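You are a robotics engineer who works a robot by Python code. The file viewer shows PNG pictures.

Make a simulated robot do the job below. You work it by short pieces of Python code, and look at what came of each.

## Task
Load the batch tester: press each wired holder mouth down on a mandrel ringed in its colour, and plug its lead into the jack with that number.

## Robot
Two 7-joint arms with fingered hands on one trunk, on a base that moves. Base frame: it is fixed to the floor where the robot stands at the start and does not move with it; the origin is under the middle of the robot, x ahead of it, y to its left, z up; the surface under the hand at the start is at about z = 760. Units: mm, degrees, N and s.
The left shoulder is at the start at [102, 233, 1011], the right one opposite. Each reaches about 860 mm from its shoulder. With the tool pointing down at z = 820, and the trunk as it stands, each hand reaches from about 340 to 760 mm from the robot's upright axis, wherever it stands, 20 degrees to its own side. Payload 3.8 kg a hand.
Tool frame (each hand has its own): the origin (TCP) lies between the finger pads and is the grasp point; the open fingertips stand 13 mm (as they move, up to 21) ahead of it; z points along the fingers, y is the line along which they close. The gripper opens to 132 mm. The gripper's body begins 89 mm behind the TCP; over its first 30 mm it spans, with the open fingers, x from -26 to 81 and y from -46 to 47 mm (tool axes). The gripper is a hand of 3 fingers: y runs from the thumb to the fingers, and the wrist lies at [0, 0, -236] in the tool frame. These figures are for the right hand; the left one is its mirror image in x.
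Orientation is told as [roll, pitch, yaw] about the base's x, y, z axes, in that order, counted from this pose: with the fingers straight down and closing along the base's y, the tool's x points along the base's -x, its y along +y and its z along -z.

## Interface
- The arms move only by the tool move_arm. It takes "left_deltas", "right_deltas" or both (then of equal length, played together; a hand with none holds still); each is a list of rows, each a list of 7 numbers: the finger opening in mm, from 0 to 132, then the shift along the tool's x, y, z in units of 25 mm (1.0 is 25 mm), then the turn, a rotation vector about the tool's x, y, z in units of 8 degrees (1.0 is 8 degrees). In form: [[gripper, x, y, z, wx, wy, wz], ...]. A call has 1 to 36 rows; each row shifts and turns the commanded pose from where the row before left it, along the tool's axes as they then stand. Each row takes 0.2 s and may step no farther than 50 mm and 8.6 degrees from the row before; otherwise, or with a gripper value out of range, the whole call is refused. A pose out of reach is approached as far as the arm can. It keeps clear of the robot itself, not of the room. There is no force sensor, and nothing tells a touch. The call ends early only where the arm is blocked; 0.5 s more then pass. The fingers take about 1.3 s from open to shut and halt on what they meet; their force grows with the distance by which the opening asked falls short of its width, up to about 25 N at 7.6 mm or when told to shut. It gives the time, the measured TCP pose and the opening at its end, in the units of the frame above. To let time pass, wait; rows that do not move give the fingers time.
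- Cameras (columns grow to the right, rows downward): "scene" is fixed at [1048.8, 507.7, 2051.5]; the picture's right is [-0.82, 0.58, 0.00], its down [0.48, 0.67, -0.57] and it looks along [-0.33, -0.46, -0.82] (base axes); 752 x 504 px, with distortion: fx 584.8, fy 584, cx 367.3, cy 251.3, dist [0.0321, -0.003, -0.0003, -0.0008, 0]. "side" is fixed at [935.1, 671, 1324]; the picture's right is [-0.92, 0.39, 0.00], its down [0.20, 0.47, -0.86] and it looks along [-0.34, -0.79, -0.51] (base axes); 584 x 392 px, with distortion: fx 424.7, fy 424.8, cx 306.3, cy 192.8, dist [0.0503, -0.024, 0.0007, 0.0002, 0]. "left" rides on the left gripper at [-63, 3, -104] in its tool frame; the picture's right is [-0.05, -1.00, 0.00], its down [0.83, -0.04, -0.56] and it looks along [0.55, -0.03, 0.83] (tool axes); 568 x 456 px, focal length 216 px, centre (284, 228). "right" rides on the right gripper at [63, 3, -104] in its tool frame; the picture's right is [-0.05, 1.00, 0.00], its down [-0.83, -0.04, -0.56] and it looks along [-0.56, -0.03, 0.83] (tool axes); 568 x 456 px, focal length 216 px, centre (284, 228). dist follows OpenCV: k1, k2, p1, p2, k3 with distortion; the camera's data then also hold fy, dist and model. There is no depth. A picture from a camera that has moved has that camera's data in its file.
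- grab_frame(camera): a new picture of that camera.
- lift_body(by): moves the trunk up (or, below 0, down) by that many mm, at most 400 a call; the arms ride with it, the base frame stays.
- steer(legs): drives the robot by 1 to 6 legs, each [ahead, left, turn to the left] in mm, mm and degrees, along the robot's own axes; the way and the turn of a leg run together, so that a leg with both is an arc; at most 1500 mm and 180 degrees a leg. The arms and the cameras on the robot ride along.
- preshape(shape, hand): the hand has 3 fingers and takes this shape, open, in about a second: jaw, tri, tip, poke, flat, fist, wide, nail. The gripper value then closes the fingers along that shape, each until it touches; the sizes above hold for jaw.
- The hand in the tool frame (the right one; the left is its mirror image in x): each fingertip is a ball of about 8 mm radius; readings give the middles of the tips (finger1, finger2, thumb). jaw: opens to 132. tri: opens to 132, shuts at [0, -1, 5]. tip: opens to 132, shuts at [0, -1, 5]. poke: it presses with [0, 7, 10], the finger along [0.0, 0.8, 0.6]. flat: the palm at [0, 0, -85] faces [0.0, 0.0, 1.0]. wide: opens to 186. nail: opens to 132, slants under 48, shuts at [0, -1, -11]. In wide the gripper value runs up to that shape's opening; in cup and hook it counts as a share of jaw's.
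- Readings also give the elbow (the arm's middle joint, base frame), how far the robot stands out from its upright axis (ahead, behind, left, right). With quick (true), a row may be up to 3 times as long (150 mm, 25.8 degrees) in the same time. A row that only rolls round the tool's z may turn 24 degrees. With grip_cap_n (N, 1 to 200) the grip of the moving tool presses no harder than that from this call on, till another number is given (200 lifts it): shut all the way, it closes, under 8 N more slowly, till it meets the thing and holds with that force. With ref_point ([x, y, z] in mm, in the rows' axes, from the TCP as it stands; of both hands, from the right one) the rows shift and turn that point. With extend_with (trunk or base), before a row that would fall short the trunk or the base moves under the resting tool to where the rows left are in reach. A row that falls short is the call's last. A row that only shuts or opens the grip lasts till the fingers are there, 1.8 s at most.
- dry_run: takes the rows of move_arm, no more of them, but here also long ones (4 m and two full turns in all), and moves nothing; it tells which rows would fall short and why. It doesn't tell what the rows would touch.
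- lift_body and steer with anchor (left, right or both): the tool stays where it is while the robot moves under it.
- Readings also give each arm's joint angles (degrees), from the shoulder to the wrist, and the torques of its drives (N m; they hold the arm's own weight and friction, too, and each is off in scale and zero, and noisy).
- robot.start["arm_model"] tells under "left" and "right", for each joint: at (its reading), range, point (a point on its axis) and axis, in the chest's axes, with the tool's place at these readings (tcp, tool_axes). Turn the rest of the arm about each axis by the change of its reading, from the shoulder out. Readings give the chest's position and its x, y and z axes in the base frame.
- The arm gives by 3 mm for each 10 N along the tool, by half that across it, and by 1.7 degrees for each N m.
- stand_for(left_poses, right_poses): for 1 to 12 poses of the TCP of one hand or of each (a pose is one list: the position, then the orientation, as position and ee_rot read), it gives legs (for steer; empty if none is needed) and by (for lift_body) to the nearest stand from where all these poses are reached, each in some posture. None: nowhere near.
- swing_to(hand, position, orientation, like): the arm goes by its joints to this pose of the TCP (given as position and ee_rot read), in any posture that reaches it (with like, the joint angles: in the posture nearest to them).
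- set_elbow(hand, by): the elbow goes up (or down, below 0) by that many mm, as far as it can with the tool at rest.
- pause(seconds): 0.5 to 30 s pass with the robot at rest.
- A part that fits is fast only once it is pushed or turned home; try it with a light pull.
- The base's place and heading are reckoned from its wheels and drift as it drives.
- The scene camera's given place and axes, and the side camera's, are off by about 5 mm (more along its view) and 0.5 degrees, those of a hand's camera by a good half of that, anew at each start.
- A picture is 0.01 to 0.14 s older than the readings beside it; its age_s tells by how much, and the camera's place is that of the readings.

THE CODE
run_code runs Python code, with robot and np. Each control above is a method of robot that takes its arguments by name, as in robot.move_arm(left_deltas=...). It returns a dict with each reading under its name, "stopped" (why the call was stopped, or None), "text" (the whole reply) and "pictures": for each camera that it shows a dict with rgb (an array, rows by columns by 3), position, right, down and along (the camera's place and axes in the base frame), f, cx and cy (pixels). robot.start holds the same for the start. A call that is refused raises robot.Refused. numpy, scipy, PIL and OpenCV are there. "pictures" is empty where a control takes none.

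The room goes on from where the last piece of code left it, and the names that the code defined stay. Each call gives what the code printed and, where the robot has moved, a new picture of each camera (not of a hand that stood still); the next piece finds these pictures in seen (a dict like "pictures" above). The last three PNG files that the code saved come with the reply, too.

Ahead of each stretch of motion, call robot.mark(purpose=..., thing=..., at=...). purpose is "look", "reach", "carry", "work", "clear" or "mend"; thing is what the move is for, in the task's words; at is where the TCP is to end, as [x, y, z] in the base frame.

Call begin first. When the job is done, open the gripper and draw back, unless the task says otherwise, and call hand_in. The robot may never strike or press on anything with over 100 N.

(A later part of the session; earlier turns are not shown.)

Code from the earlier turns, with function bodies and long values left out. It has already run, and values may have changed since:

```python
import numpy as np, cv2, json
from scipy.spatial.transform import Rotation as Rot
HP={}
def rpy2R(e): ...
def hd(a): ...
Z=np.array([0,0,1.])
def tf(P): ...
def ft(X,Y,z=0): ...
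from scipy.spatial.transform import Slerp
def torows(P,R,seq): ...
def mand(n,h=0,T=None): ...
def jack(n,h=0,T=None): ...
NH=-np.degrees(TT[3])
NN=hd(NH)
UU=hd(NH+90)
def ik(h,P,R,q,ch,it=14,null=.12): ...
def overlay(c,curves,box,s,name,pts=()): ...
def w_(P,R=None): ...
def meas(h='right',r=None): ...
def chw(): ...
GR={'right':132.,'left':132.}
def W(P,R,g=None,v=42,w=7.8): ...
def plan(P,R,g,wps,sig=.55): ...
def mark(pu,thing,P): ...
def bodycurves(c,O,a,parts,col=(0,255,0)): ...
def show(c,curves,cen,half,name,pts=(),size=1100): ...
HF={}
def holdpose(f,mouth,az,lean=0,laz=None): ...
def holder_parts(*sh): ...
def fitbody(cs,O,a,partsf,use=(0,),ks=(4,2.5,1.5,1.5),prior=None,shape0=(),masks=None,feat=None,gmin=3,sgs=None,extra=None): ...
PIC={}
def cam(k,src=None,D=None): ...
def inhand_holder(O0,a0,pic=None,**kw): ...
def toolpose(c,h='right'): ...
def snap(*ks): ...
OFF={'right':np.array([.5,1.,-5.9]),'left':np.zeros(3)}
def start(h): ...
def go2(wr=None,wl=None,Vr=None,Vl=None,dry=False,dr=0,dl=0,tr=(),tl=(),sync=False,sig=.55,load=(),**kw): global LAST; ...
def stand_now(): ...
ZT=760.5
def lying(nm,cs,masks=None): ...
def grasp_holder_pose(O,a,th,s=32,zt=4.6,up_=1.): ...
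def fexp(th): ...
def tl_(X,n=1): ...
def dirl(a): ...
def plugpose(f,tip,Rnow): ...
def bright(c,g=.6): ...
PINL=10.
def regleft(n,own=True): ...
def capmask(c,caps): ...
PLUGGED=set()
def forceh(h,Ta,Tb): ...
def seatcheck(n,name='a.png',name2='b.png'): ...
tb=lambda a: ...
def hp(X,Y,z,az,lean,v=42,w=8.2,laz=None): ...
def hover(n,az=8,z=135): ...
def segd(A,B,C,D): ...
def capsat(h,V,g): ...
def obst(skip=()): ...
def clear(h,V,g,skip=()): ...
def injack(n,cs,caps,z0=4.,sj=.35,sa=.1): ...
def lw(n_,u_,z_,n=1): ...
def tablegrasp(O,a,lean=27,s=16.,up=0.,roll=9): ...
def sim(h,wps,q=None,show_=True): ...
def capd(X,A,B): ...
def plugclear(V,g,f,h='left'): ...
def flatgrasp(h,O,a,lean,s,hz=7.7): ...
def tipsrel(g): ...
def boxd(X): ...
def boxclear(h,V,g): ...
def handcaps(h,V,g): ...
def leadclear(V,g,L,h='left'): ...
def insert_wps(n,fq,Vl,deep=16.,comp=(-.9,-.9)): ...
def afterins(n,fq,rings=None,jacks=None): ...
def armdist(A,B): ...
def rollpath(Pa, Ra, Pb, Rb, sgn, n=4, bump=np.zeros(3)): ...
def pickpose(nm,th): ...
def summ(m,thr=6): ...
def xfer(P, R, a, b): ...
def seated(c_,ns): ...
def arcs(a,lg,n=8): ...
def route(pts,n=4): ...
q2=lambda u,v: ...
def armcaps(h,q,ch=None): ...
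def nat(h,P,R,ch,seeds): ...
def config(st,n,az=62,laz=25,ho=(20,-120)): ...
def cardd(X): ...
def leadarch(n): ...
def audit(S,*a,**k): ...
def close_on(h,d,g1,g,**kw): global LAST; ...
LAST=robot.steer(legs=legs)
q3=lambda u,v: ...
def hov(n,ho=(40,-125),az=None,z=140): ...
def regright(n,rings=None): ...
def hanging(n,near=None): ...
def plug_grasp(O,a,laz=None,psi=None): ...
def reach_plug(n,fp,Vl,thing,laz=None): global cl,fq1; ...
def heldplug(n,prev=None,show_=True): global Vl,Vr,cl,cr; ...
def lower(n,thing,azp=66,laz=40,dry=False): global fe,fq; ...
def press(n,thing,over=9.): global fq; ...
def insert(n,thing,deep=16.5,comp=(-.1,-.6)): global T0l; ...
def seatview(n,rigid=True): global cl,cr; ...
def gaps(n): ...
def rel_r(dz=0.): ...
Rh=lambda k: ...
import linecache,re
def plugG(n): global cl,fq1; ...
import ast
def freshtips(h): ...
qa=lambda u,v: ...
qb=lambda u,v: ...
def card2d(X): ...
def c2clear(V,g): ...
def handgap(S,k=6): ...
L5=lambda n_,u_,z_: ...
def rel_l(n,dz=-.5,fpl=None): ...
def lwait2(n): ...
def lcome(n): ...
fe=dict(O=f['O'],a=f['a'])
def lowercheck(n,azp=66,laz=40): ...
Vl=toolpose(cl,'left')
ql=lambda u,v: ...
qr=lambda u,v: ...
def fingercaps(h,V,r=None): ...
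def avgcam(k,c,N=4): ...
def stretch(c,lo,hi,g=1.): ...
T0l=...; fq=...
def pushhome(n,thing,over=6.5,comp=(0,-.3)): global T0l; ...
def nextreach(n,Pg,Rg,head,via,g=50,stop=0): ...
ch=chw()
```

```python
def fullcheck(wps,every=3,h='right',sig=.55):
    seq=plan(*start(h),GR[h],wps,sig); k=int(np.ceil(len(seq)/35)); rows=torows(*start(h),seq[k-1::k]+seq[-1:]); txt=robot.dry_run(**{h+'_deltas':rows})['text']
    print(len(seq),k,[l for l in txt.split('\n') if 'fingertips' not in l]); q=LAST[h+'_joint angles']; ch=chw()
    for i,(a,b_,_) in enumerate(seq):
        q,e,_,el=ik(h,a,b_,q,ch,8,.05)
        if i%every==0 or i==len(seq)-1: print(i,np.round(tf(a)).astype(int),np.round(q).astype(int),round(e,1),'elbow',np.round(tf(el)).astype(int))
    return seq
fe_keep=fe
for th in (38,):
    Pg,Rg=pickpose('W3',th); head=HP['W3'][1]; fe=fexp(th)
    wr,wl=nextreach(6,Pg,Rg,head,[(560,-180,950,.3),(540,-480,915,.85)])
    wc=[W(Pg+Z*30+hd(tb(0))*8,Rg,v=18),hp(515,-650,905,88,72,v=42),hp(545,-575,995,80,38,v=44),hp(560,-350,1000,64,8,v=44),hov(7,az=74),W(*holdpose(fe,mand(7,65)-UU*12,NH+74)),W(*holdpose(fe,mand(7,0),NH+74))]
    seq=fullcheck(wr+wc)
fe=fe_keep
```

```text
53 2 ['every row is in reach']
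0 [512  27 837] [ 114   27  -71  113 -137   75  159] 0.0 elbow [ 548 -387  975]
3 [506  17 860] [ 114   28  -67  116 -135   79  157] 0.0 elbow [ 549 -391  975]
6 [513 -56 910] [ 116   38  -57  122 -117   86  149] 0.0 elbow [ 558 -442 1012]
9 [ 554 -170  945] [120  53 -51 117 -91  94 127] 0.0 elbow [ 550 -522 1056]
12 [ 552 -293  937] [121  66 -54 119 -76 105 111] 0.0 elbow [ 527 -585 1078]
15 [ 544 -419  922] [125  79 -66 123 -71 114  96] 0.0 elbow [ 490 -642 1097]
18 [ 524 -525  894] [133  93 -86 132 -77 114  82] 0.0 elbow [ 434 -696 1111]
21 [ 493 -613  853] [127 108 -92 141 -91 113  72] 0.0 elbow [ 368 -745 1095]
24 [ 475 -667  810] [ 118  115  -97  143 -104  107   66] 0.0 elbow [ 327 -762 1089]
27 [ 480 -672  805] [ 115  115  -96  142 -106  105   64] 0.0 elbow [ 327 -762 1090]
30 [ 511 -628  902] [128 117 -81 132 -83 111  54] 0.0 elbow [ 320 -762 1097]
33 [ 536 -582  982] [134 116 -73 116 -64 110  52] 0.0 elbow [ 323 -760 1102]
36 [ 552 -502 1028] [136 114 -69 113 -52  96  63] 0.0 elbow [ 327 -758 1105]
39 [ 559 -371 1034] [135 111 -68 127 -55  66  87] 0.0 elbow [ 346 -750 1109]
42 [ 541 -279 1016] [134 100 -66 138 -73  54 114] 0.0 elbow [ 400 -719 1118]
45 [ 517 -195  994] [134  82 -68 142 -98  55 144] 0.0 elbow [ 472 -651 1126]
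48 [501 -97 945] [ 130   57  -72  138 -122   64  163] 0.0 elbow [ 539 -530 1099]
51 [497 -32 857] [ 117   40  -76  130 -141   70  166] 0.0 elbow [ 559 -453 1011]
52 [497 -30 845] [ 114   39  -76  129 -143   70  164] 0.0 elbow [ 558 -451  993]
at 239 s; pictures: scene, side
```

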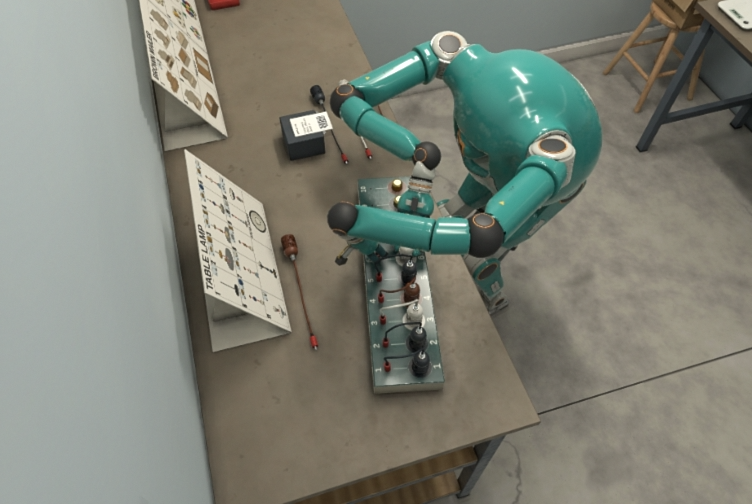

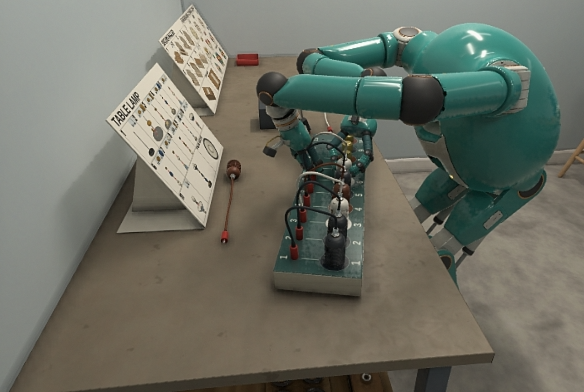

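```python
Pg,Rg=pickpose('W3',38); head=HP['W3'][1]
wr,wl=nextreach(6,Pg,Rg,head,[(565,-180,950,.3),(548,-480,905,.85)],stop=1)
wl[1]['g']=26; wl[2]['g']=35; wl[3]['g']=35
S=go2(wr,wl,dry=True); print(handgap(S),[(round(a[2]),round(b[2])) for a,b in zip(S['right'][:6],S['left'][:6])],[clear('left',s[:2],s[2],(6,))[0][0][:2] for s in S['left'][:8]]); print([tl_(s[0],6).round() for s in S['left'][:12]])
if S['ok']:
    mark('reach','white wired holder',Pg); S=go2(wr,wl)
    snap(); cr=cam('right'); f=lying('W3',[cr]); show(bright(cr,.9),bodycurves(cr,f['O'],f['a'],holder_parts()),f['O']+f['a']*30,70,'a.png',pts=f['E'][0],size=840)
    cl=regleft(7); sd=cam('side'); f5=injack(6,[cl,sd,cam('scene')],fingercaps('left',toolpose(cl,'left')),z0=1.)
    show(bright(cl,.7),seated(cl,(5,6)),jack(6,10)-NN*30,70,'b.png',size=840); overlay(bright(sd,.8),[],(265,100,385,220),7,'c.png')
```

```text
25 rows ['every row is in reach']
[np.float64(20.1), np.float64(20.5), np.float64(20.6), np.float64(30.5), np.float64(53.7), np.float64(79.8)] [(20, 0), (20, 9), (39, 27), (47, 32), (47, 35), (48, 35)] [(np.float64(12.4), 'S5'), (np.float64(12.7), 'S5'), (np.float64(10.1), 'P5'), (np.float64(7.1), 'P5'), (np.float64(3.3), 'S5'), (np.float64(6.8), 'S5'), (np.float64(18.5), 'S5'), (np.float64(41.6), 'S5')]
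[array([84., -9., 12.]), array([84., -8., 15.]), array([83., -7., 15.]), array([83., -5., 17.]), array([86.,  1., 26.]), array([92., 10., 42.]), array([99., 16., 63.]), array([105.,  19.,  89.]), array([111.,  17., 116.]), array([118.,  13., 138.]), array([120.,  12., 145.]), array([120.,  12., 145.])]
t 244.0 P [ 255.8 -778.   838. ] grip 49.1 q [ 122  116  -93  143 -100  111   63] stopped None
   elbow(tf) [ 324. -760. 1090.]
   right rows 25 off [ 3.7 -2.4  8.4] [-0.27  0.43  0.05]
t 244.0 P [ 608.  -175.2  950.9] grip 32.7 q [137  55 -84  64 -62 106 -26] stopped None
   elbow(tf) [ 405.  157. 1121.]
   left rows 25 off [ 0.6 -0.7 -3.9] [0.18 0.46 0.23]
O [ 242.06 -819.55  779.79] a [0.31 0.95 0.  ] sh [] n 129 med 0.42 inl 0.73 sd [0.14 0.14 0.45 0.27 0.2 ]
  moved [ 4.28 -1.51  0.59] head -107.8
reg: shift [-0.39 -0.15 -0.61] rot [-0.01  0.06  0.02] n 75 [7, 7, 7, 7] med 0.065 jack res [-0.03 -0.05 -0.03 -0.05 -0.03 -0.05 -0.03 -0.05]
O [ 561.59 -161.05  811.33] a [-0.02  0.05  1.  ] sh [7.1 4. ] n 73 med 0.16 inl 0.97 sd [0.24 0.13 0.58 0.73 0.94]
  front [-0.23  0.28  1.5 ] rim [-1.27  1.09 26.67] axis [-2.36  1.84]
at 244 s; pictures: scene, right, left, side, a.png, b.png, c.png
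```

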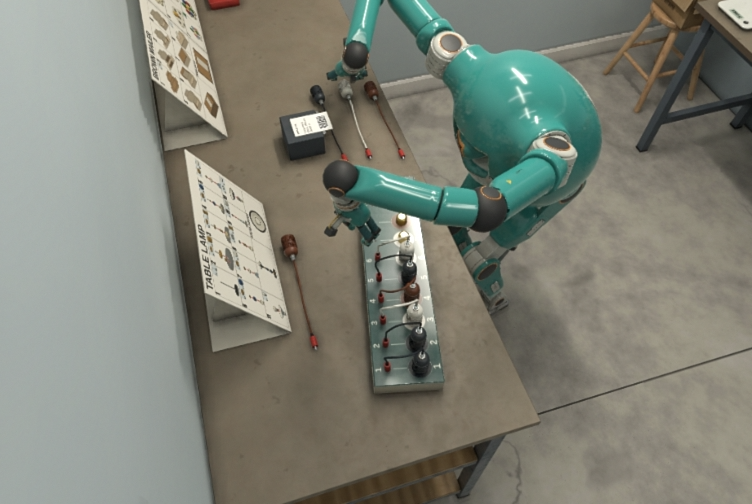

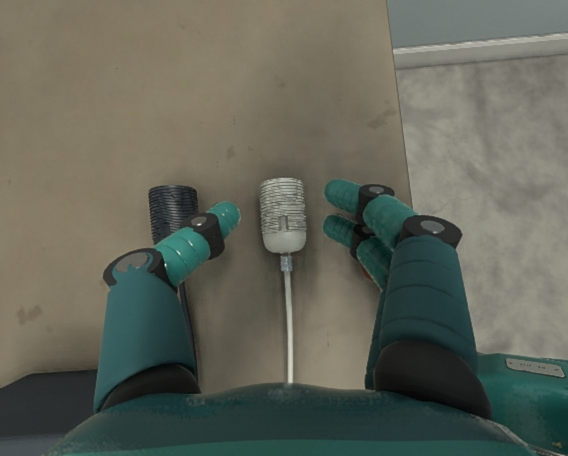

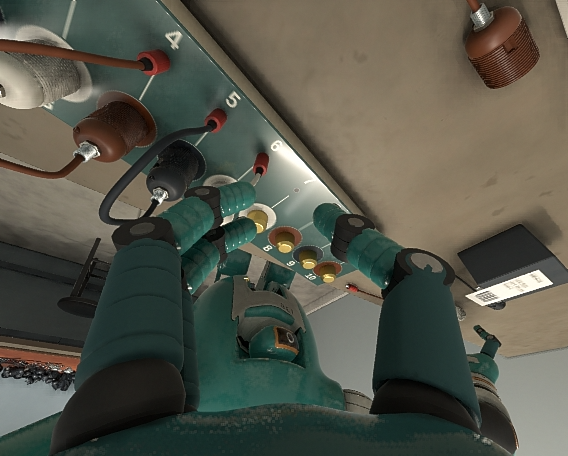

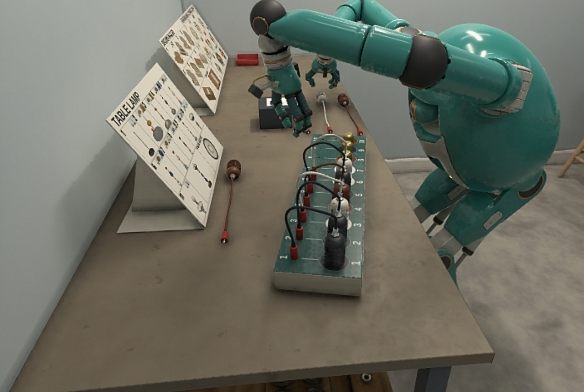

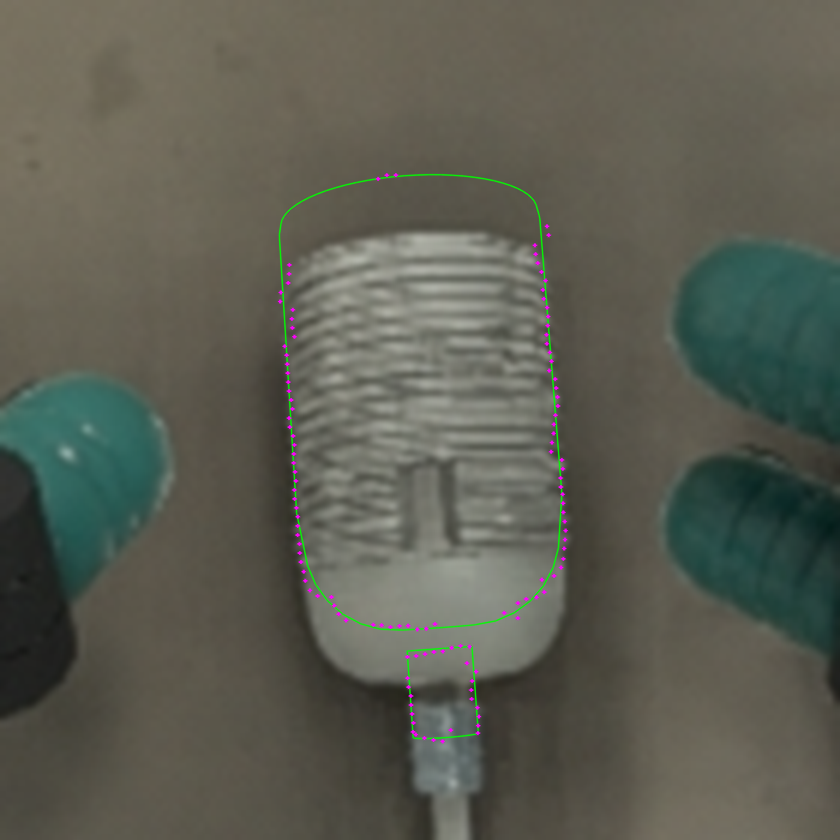

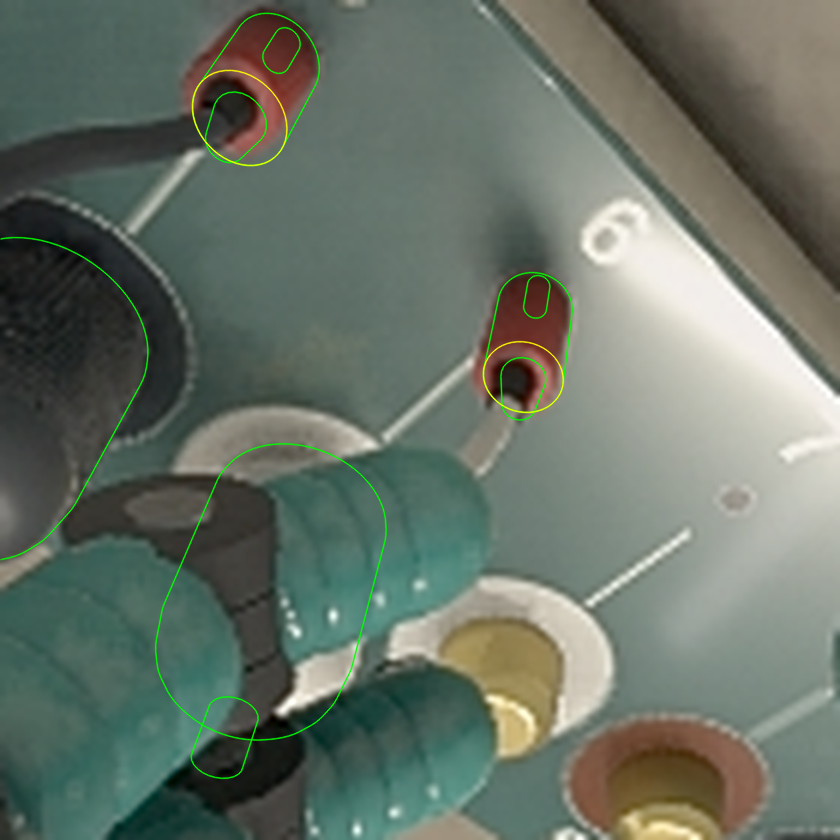

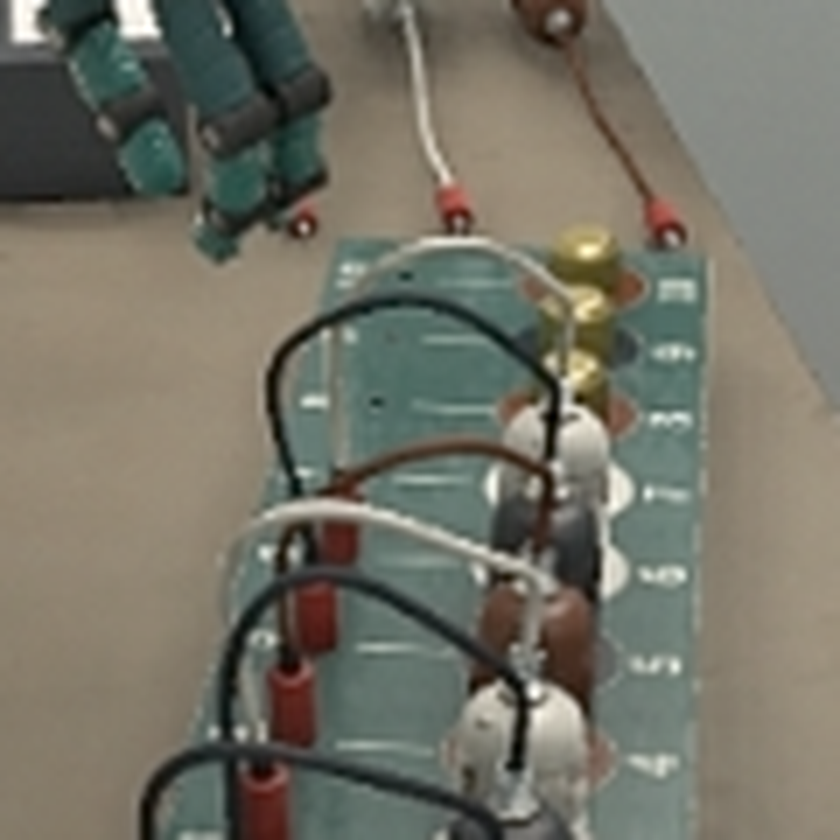

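```python
def cmdoff(h):
    t=robot.dry_run(**{h+'_deltas':[[float(GR[h]),0,0,0,0,0,0]]})['text']; T=np.array(ast.literal_eval(t[t.index('[['):].split('\n')[0]))
    P=np.array(LAST[h+'_position']); R=rpy2R(LAST[h+'_ee_rot']); d=(T-(P+np.array(LAST[h+'_fingertips'])@R.T)).mean(0)
    return w_(P+d,R)[0]-w_(P,R)[0]
snap(); cr=cam('right'); print(toolpose(cr)[0]-meas()[0],cmdoff('right'),toolpose(cam('left'),'left')[0]-meas('left')[0],cmdoff('left'))
HF['W3']=dict(O=f['O']+f['a']*8,a=f['a']); f=lying('W3',[cr]); HF['W3']=f; show(bright(cr,.9),bodycurves(cr,f['O'],f['a'],holder_parts()),f['O']+f['a']*30,70,'a.png',pts=f['E'][0],size=840)
Ok=np.r_[HP['K4'][0][:2],ZT+18.7]+hd(HP['K4'][1])*21; HF['K4']=dict(O=Ok,a=-hd(HP['K4'][1])); fk=lying('K4',[cr,cam('scene')],masks=[capmask(cr,fingercaps('right',toolpose(cr))),None]); show(bright(cr,.7),bodycurves(cr,fk['O'],fk['a'],holder_parts()),fk['O']+fk['a']*30,70,'b.png',pts=fk['E'][0],size=700)
```

```text
[-0.86  0.29  0.07] [-0.32 -0.13 -0.14] [-0.47  0.67  2.7 ] [0.92 0.25 2.46]
O [ 244.39 -812.24  779.41] a [0.31 0.95 0.  ] sh [] n 178 med 0.21 inl 0.94 sd [0.1  0.08 0.31 0.26 0.15]
  moved [-0.11 -0.31 -0.39] head -107.8
O [ 332.97 -841.66  779.8 ] a [0.23 0.97 0.  ] sh [] n 117 med 0.12 inl 0.99 sd [0.19 0.2  0.36 0.24 0.36]
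  moved [ 2.65 -1.24  0.6 ] head -103.5
at 244 s; pictures: scene, side, a.png, b.png
```

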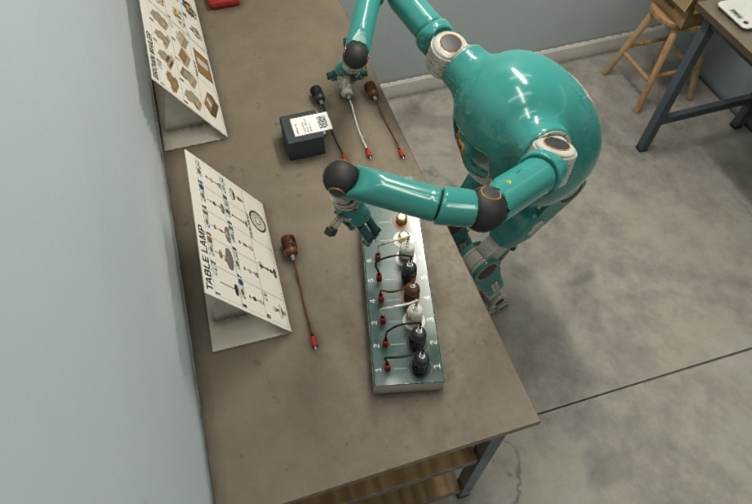

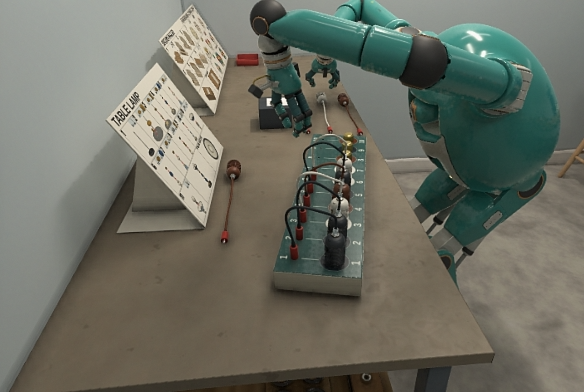

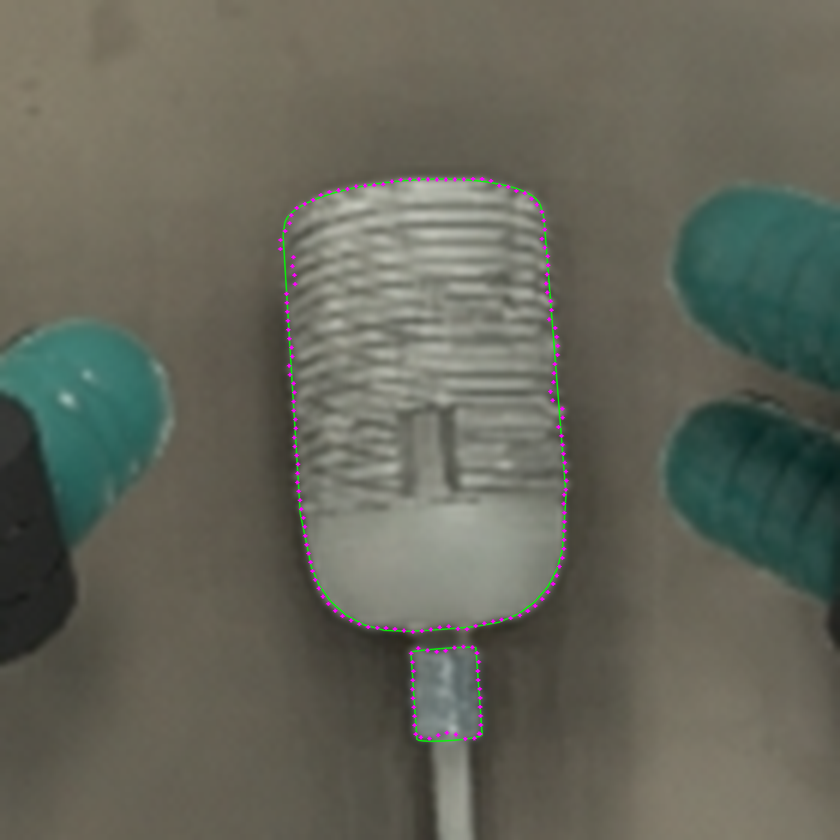

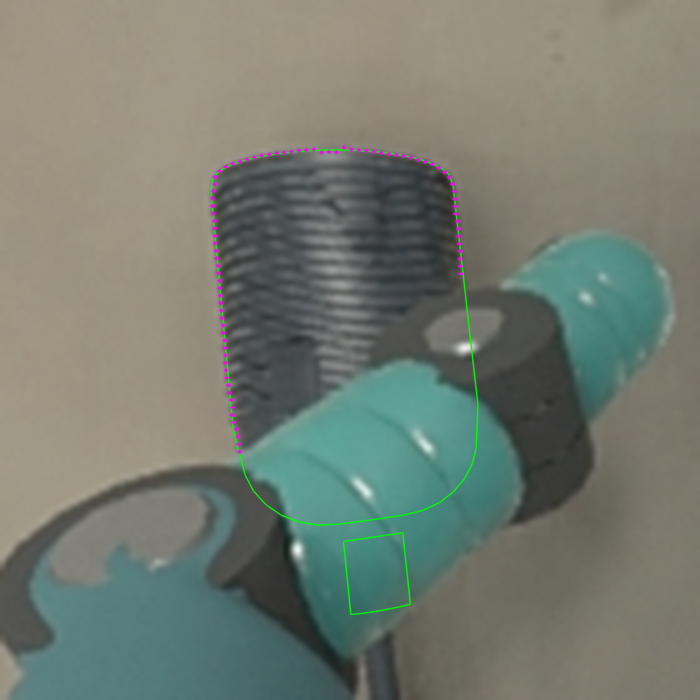

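```python
HF['K4']=fk
sd=cam('side'); sc=cam('scene'); cl=regleft(7); m=capmask(cl,fingercaps('left',toolpose(cl,'left')))
def holderz(k,cs,masks):
    g=fitbody(cs,mand(k,.5),Z,holder_parts,use=(0,1),masks=masks,ks=(3,2,1.5,1.2),prior=lambda O,a:list((O-mand(k))[:2]/.3)+list(a[:2]/.02)); print(k,'mouth',tl_(g['O'],k).round(2),np.degrees(dirl(g['a'])[:2]).round(1),g['n'],round(g['med'],2),'sd z',g['sd'][2].round(2)); return g
for k in (3,4,5): holderz(k,[cl],[m])
show(bright(cl,.7),sum([bodycurves(cl,mand(k),Z,holder_parts()) for k in (3,4,5,6)],[]),mand(4,30)-UU*20,90,'a.png',size=1080)
show(bright(sd,.8),sum([bodycurves(sd,mand(k),Z,holder_parts()) for k in (1,2,3,4,5,6)],[]),mand(4,45),(35,55),'b.png',size=1100)
show(bright(sc,.8),sum([bodycurves(sc,mand(k),Z,holder_parts()) for k in (3,4,5,6)],[]),mand(5,30),(30,45),'c.png',size=1080)
```

```text
reg: shift [-0.37 -0.15 -0.61] rot [-0.    0.06  0.01] n 75 [7, 7, 7, 7] med 0.065 jack res [-0.03 -0.06 -0.03 -0.06 -0.03 -0.06 -0.03 -0.06]
3 mouth [1.24 0.21 1.32] [-1.2 -0.3] 125 0.46 sd z 0.46
4 mouth [0.8  0.35 1.76] [ 1.1 -0.5] 144 0.44 sd z 0.48
5 mouth [ 0.2  -0.03  3.31] [2.9 0.5] 91 0.31 sd z 0.6
at 244 s; pictures: a.png, b.png, c.png
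```

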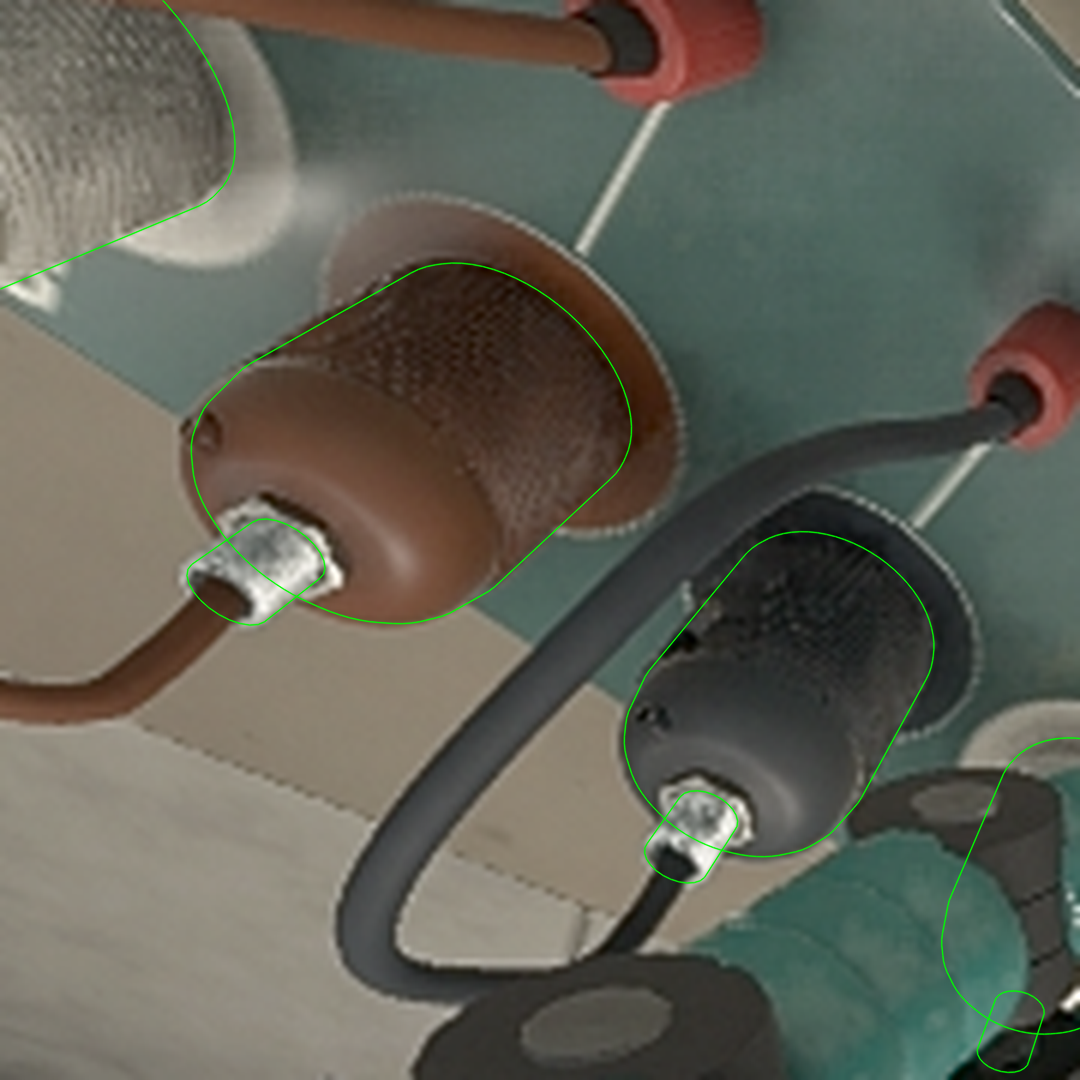

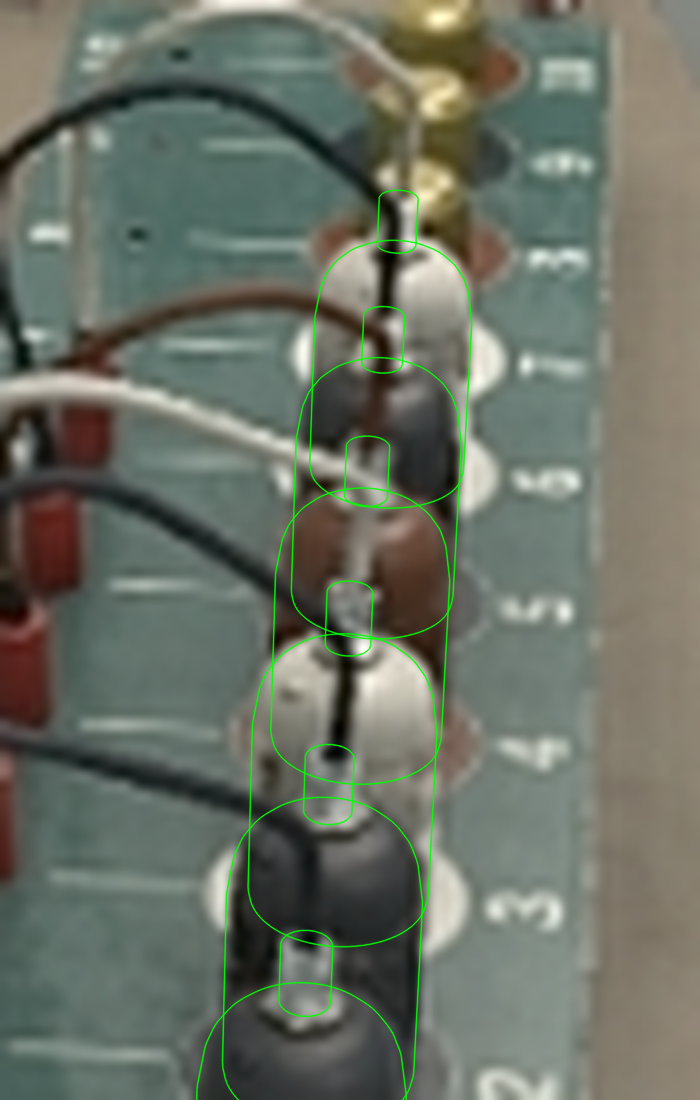

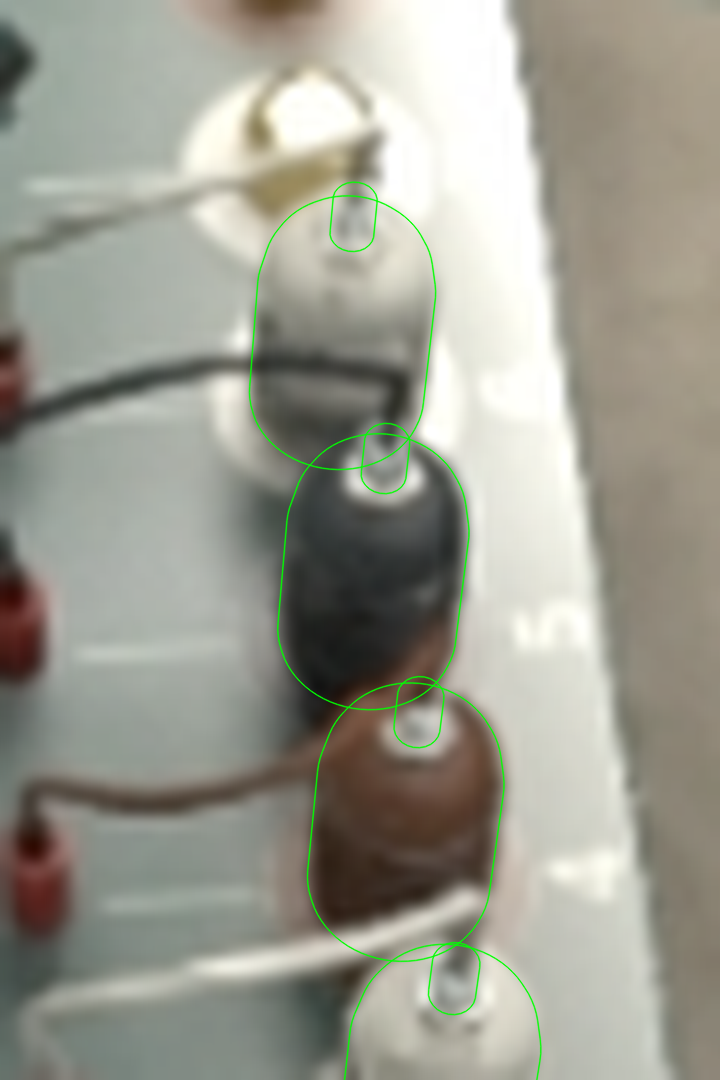

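```python
Pg,Rg,head=grasp_holder_pose(HF['W3']['O'],HF['W3']['a'],38)
wr=[W(Pg+Z*16,Rg,50,v=16),W(Pg,Rg,50,v=10)]
S=go2(wr,dry=True); audit(S,every=2); print(min(segd(A,B,HF['K4']['O'],HF['K4']['O']+HF['K4']['a']*55)-r-19 for A,B,r in capsat('right',(Pg,Rg),50)))
if S['ok']:
    mark('reach','white wired holder',Pg); S=go2(wr)
    snap(); f=inhand_holder(fexp(38)['O'],fexp(38)['a'],pic=PIC['right'],sa=.03)
```

```text
6 rows ['every row is in reach']
Traceback (most recent call last):
  File "code205", line 3, in <module>
    S=go2(wr,dry=True); audit(S,every=2); print(min(segd(A,B,HF['K4']['O'],HF['K4']['O']+HF['K4']['a']*55)-r-19 for A,B,r in capsat('right',(Pg,Rg),50)))
                        ~~~~~^^^^^^^^^^^
  File "code127", line 2, in audit
    def audit(S,*a,**k): return _audit({h:S[h] for h in ('right','left') if h in S},*a,**k)
                                ~~~~~~^^^^^^^^^^^^^^^^^^^^^^^^^^^^^^^^^^^^^^^^^^^^^^^^^^^^^
  File "code126", line 17, in audit
    C[h]=armcaps(h,qs[h],ch)
         ~~~~~~~^^^^^^^^^^^^
  File "code125", line 2, in armcaps
    P,R,pts,ax=fk(h,q,ch or chw(),True); sx=-1 if h=='left' else 1; m=(pts[3]+pts[5])/2
               ~~^^^^^^^^^^^^^^^^^^^^^^
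TypeError: 'dict' object is not callable
at 244 s; pictures: scene, side
```

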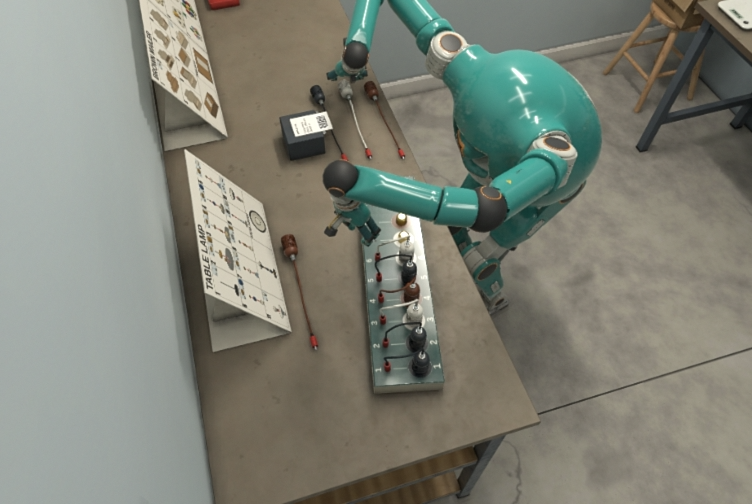

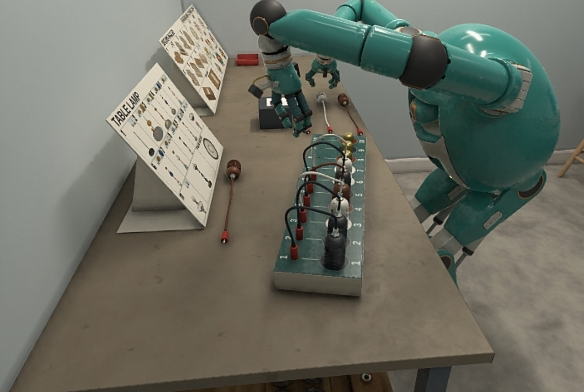

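```python
def restore(name):
    keys=sorted([k for k in linecache.cache if str(k).startswith('code')],key=lambda k:int(re.sub(r'\D','',k) or 0)); node=None
    for k in keys:
        for nd in ast.parse(''.join(linecache.cache[k][2])).body:
            if isinstance(nd,ast.FunctionDef) and nd.name==name: node=(k,nd)
    exec(compile(ast.Module([node[1]],[]),node[0],'exec'),globals()); print('restored',name,node[0])
restore('fk')
S=go2(wr,dry=True); audit(S,every=2); print(min(segd(A,B,HF['K4']['O'],HF['K4']['O']+HF['K4']['a']*55)-r-19 for A,B,r in capsat('right',(Pg,Rg),50)))
if S['ok']:
    mark('reach','white wired holder',Pg); S=go2(wr)
    snap(); f=inhand_holder(fexp(38)['O'],fexp(38)['a'],pic=PIC['right'],sa=.03)
```

```text
restored fk code7
6 rows ['every row is in reach']
0 arms 354  | r [ 479 -664  834] q[ 120  116  -93  143 -101  111   63] card 444 lead 500 e 0
2 arms 354  | r [ 478 -665  806] q[ 125  115 -105  144 -106  107   65] card 436 lead 499 e 1
4 arms 353  | r [ 478 -665  786] q[ 126  114 -111  143 -110  104   67] card 429 lead 498 e 0
5 arms 353  | r [ 478 -665  784] q[ 125  114 -110  143 -110  104   67] card 428 lead 498 e 0
{'right card': 429, 'right leads': 499, 'right -err': -1, 'arms': 354}
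22.406895665948554
t 245.5 P [ 253.5 -780.   783.2] grip 49.1 q [ 113  113  -98  143 -109  103   67] stopped None
   elbow(tf) [ 339. -760. 1085.]
   right rows 6 off [-0.9 -1.1 -0.4] [-0.05  0.18  0.13]
O [24.33 -2.43 25.18] a [-0.76  0.01 -0.65] sh [] n 255 med 0.27 inl 0.85 sd [0.23 0.07 0.28 0.36 0.52]
theta 40.5 G [ 0.   -2.23  4.39]
at 245 s; pictures: scene, right, side, a.png
```

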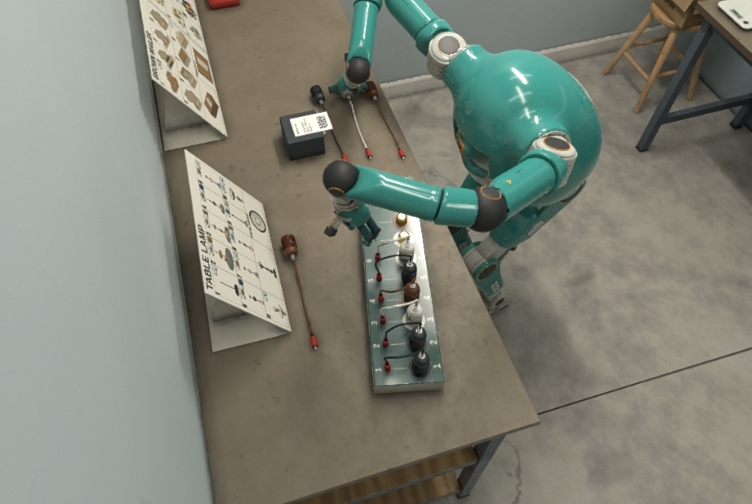

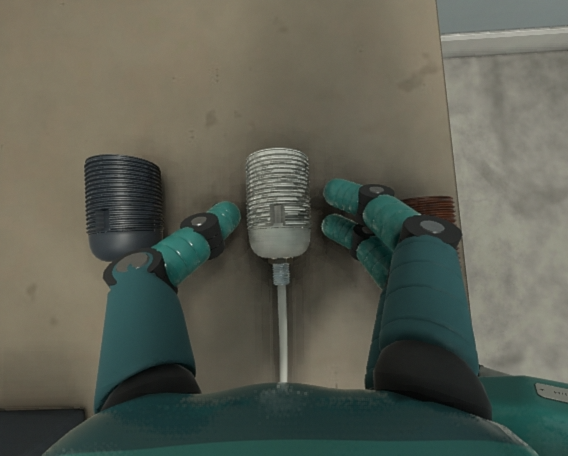

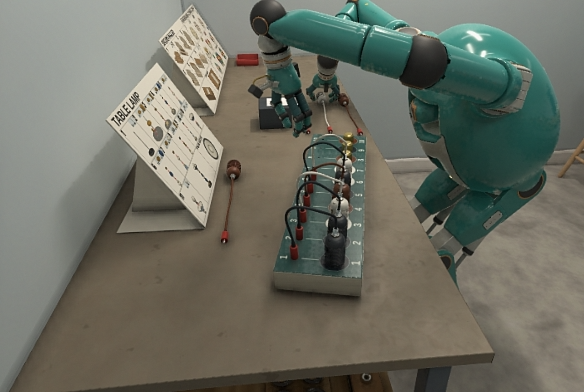

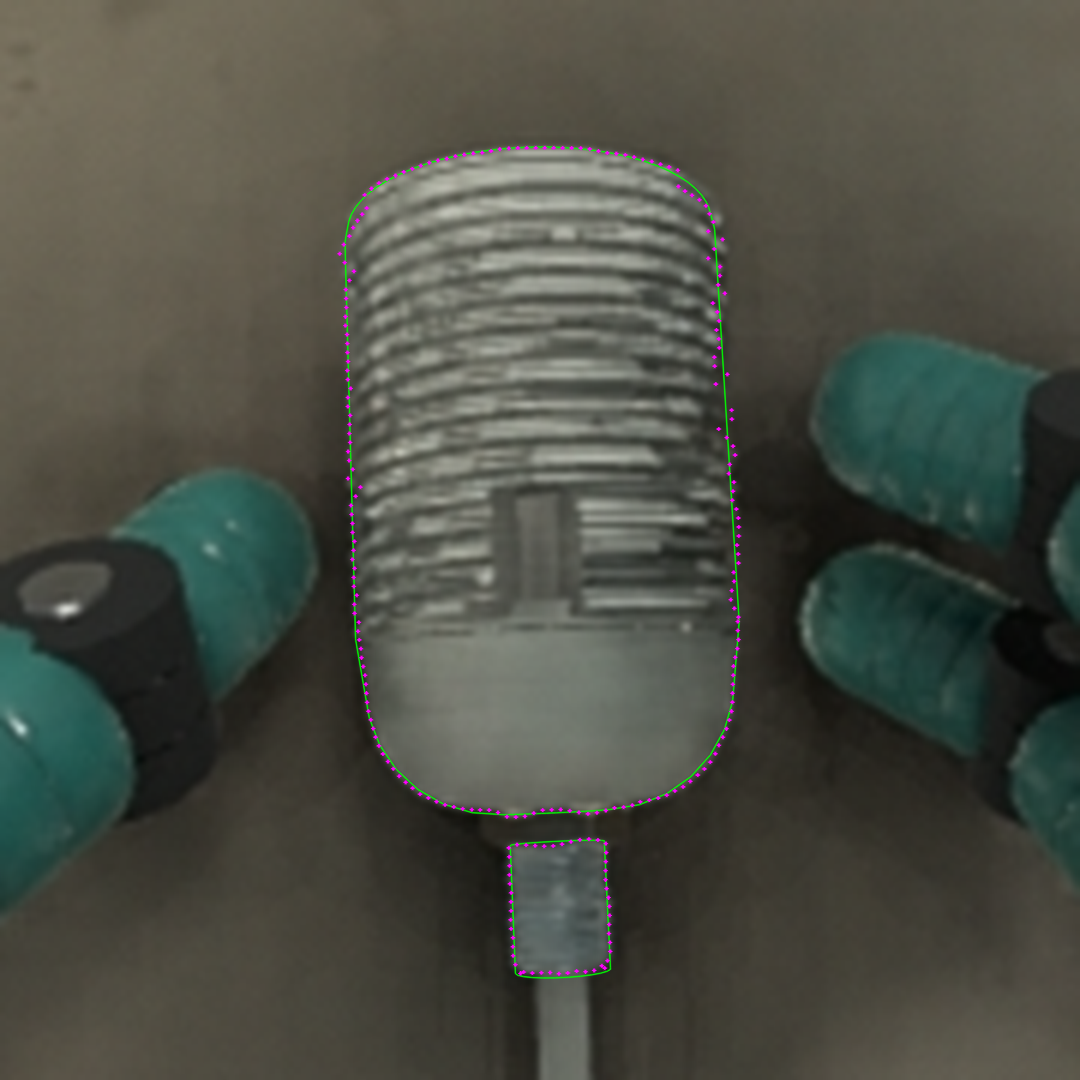

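```python
G=f['O']+32*f['a']; d=G-np.array([-.3,.5,4.7]); print(d)
close_on('right',d,44,20,grip_cap_n=13)
snap(); f=inhand_holder(fexp(39)['O'],fexp(39)['a'],pic=PIC['right'],sa=.03); fe=dict(O=f['O'],a=f['a']); P,R=meas()
def plugest(s,f):
    Mo,a=s[0]+s[1]@f['O'],s[1]@f['a']; ln=np.degrees(np.arccos(a[2])); h=-s[1][:,0]*0+np.cross(s[1][:,1],Z); h=h/np.linalg.norm(h); h*=np.sign(h@(s[1]@np.array([-1,0,0.])))if ln>45 else np.sign(h@s[1][:,2]+1e-9)
    X=Mo+h*np.interp(ln,[0,45,90],[88,135,150])-Z*np.interp(ln,[0,45,90],[120,160,215]); X[2]=max(X[2],ZT+5); return np.round(tf(X)).astype(int).tolist()
wr=[W(P+Z*28+hd(tb(0))*10-hd(tb(90))*10,R,v=18),hp(500,-685,900,92,74,v=42),hp(505,-620,1003,90,40,v=44),hp(545,-390,1008,68,8,v=44),hov(7,ho=(48,-122),az=70)]; wl=lcome(7)
OFF['left']=cmdoff('left')
S=go2(wr,wl,dry=True,sig=1.7,dl=4); qs=audit(S,f=fe,every=2); print([plugest(s,fe) for s in S['right'][::2]])
```

```text
[ 0.3  -2.73 -0.31]
t 246.7 P [ 255.9 -778.7  783.5] grip 32.4 q [ 113  113  -98  143 -109  103   67] stopped None
   elbow(tf) [ 336. -757. 1086.]
   [[11.7, 23.2, 4.7], [-12.4, 24.0, 5.1], [-0.6, -23.6, 3.9]]
O [24.01  0.18 25.12] a [-0.75  0.   -0.66] sh [] n 258 med 0.29 inl 0.79 sd [0.24 0.07 0.32 0.38 0.54]
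theta 41.3 G [-0.03  0.29  4.  ]
27 rows ['every row is in reach']
0 arms 355  | r [ 480 -700  781] q[ 113  113  -97  143 -108  103   67] card 428 lead 498 e 0 | l [633  17 953] q[137  56 -85  64 -62 106 -27] card 239 lead 20 e 0
2 arms 354  | r [ 484 -701  795] q[ 114  115  -95  143 -106  104   64] card 434 lead 503 e 0 | l [633  17 953] q[138  56 -86  64 -61 105 -27] card 239 lead 20 e 0
4 arms 354  | r [ 491 -698  835] q[119 120 -88 141 -98 107  56] card 450 lead 516 e 0 | l [634  15 953] q[139  55 -88  64 -60 105 -27] card 238 lead 20 e 0
6 arms 353  | r [ 498 -681  891] q[126 123 -78 134 -84 111  46] card 467 lead 516 e 0 | l [638   3 952] q[139  53 -89  63 -59 104 -27] card 233 lead 19 e 0
8 arms 353  | r [ 502 -653  944] q[131 122 -70 123 -69 114  43] card 479 lead 516 e 0 | l [643 -21 945] q[139  50 -90  62 -58 103 -26] card 226 lead 27 e 0
10 arms 353  | r [ 508 -606  983] q[132 120 -65 115 -57 112  47] card 476 lead 516 e 0 | l [637 -43 928] q[139  50 -90  65 -57 100 -23] card 220 lead 25 e 0
12 arms 353  | r [ 519 -534 1000] q[133 118 -63 115 -49 101  57] card 445 lead 516 e 0 | l [625 -54 907] q[137  51 -91  70 -56  96 -20] card 219 lead 23 e 0
14 arms 346  | r [ 532 -449 1003] q[132 116 -62 121 -47  83  71] card 405 lead 444 e 0 | l [618 -58 897] q[137  51 -91  73 -56  95 -18] card 220 lead 19 e 0
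16 arms 279  | r [ 538 -372  999] q[131 112 -61 129 -53  68  87] card 378 lead 373 e 0 | l [616 -59 895] q[137  52 -91  74 -56  94 -18] card 220 lead 18 e 0
18 arms 223  | r [ 535 -309  987] q[130 103 -60 135 -64  61 106] card 368 lead 311 e 0 | l [616 -59 895] q[137  52 -91  74 -56  94 -18] card 220 lead 18 e 0
20 arms 173  | r [ 529 -250  973] q[131  92 -61 139 -80  59 126] card 367 lead 254 e 0 | l [616 -59 895] q[137  52 -91  74 -56  94 -18] card 220 lead 18 e 0
22 arms 132  | r [ 523 -199  960] q[133  80 -63 140 -94  62 143] card 366 lead 203 e 0 | l [616 -59 895] q[137  52 -92  74 -56  94 -18] card 220 lead 18 e 0
24 arms 109  | r [ 519 -166  953] q[ 133   72  -64  140 -102   65  152] card 366 lead 172 e 0 | l [616 -59 895] q[137  52 -92  74 -56  94 -18] card 220 lead 18 e 0
26 arms 102  | r [ 518 -156  950] q[ 132   69  -64  140 -104   66  155] card 366 lead 162 e 0 | l [616 -59 895] q[137  52 -92  74 -56  94 -18] card 220 lead 18 e 0
{'right card': 367, 'right leads': 163, 'right -err': 0, 'left card': 220, 'left leads': 18, 'left -err': 0, 'arms': 102}
code207:5: RuntimeWarning: invalid value encountered in arccos
  Mo,a=s[0]+s[1]@f['O'],s[1]@f['a']; ln=np.degrees(np.arccos(a[2])); h=-s[1][:,0]*0+np.cross(s[1][:,1],Z); h=h/np.linalg.norm(h); h*=np.sign(h@(s[1]@np.array([-1,0,0.])))if ln>45 else np.sign(h@s[1][:,2]+1e-9)
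code207:6: RuntimeWarning: invalid value encountered in cast
  X=Mo+h*np.interp(ln,[0,45,90],[88,135,150])-Z*np.interp(ln,[0,45,90],[120,160,215]); X[2]=max(X[2],ZT+5); return np.round(tf(X)).astype(int).tolist()
[[480, -551, 766], [483, -553, 766], [489, -550, 766], [495, -537, 766], [501, -513, 769], [513, -474, 825], [536, -417, 854], [561, -348, 868], [575, -282, 871], [576, -224, 862], [572, -170, 850], [569, -122, 839], [567, -92, 832], [-9223372036854775808, -9223372036854775808, -9223372036854775808]]
at 247 s; pictures: scene, right, side, a.png
```

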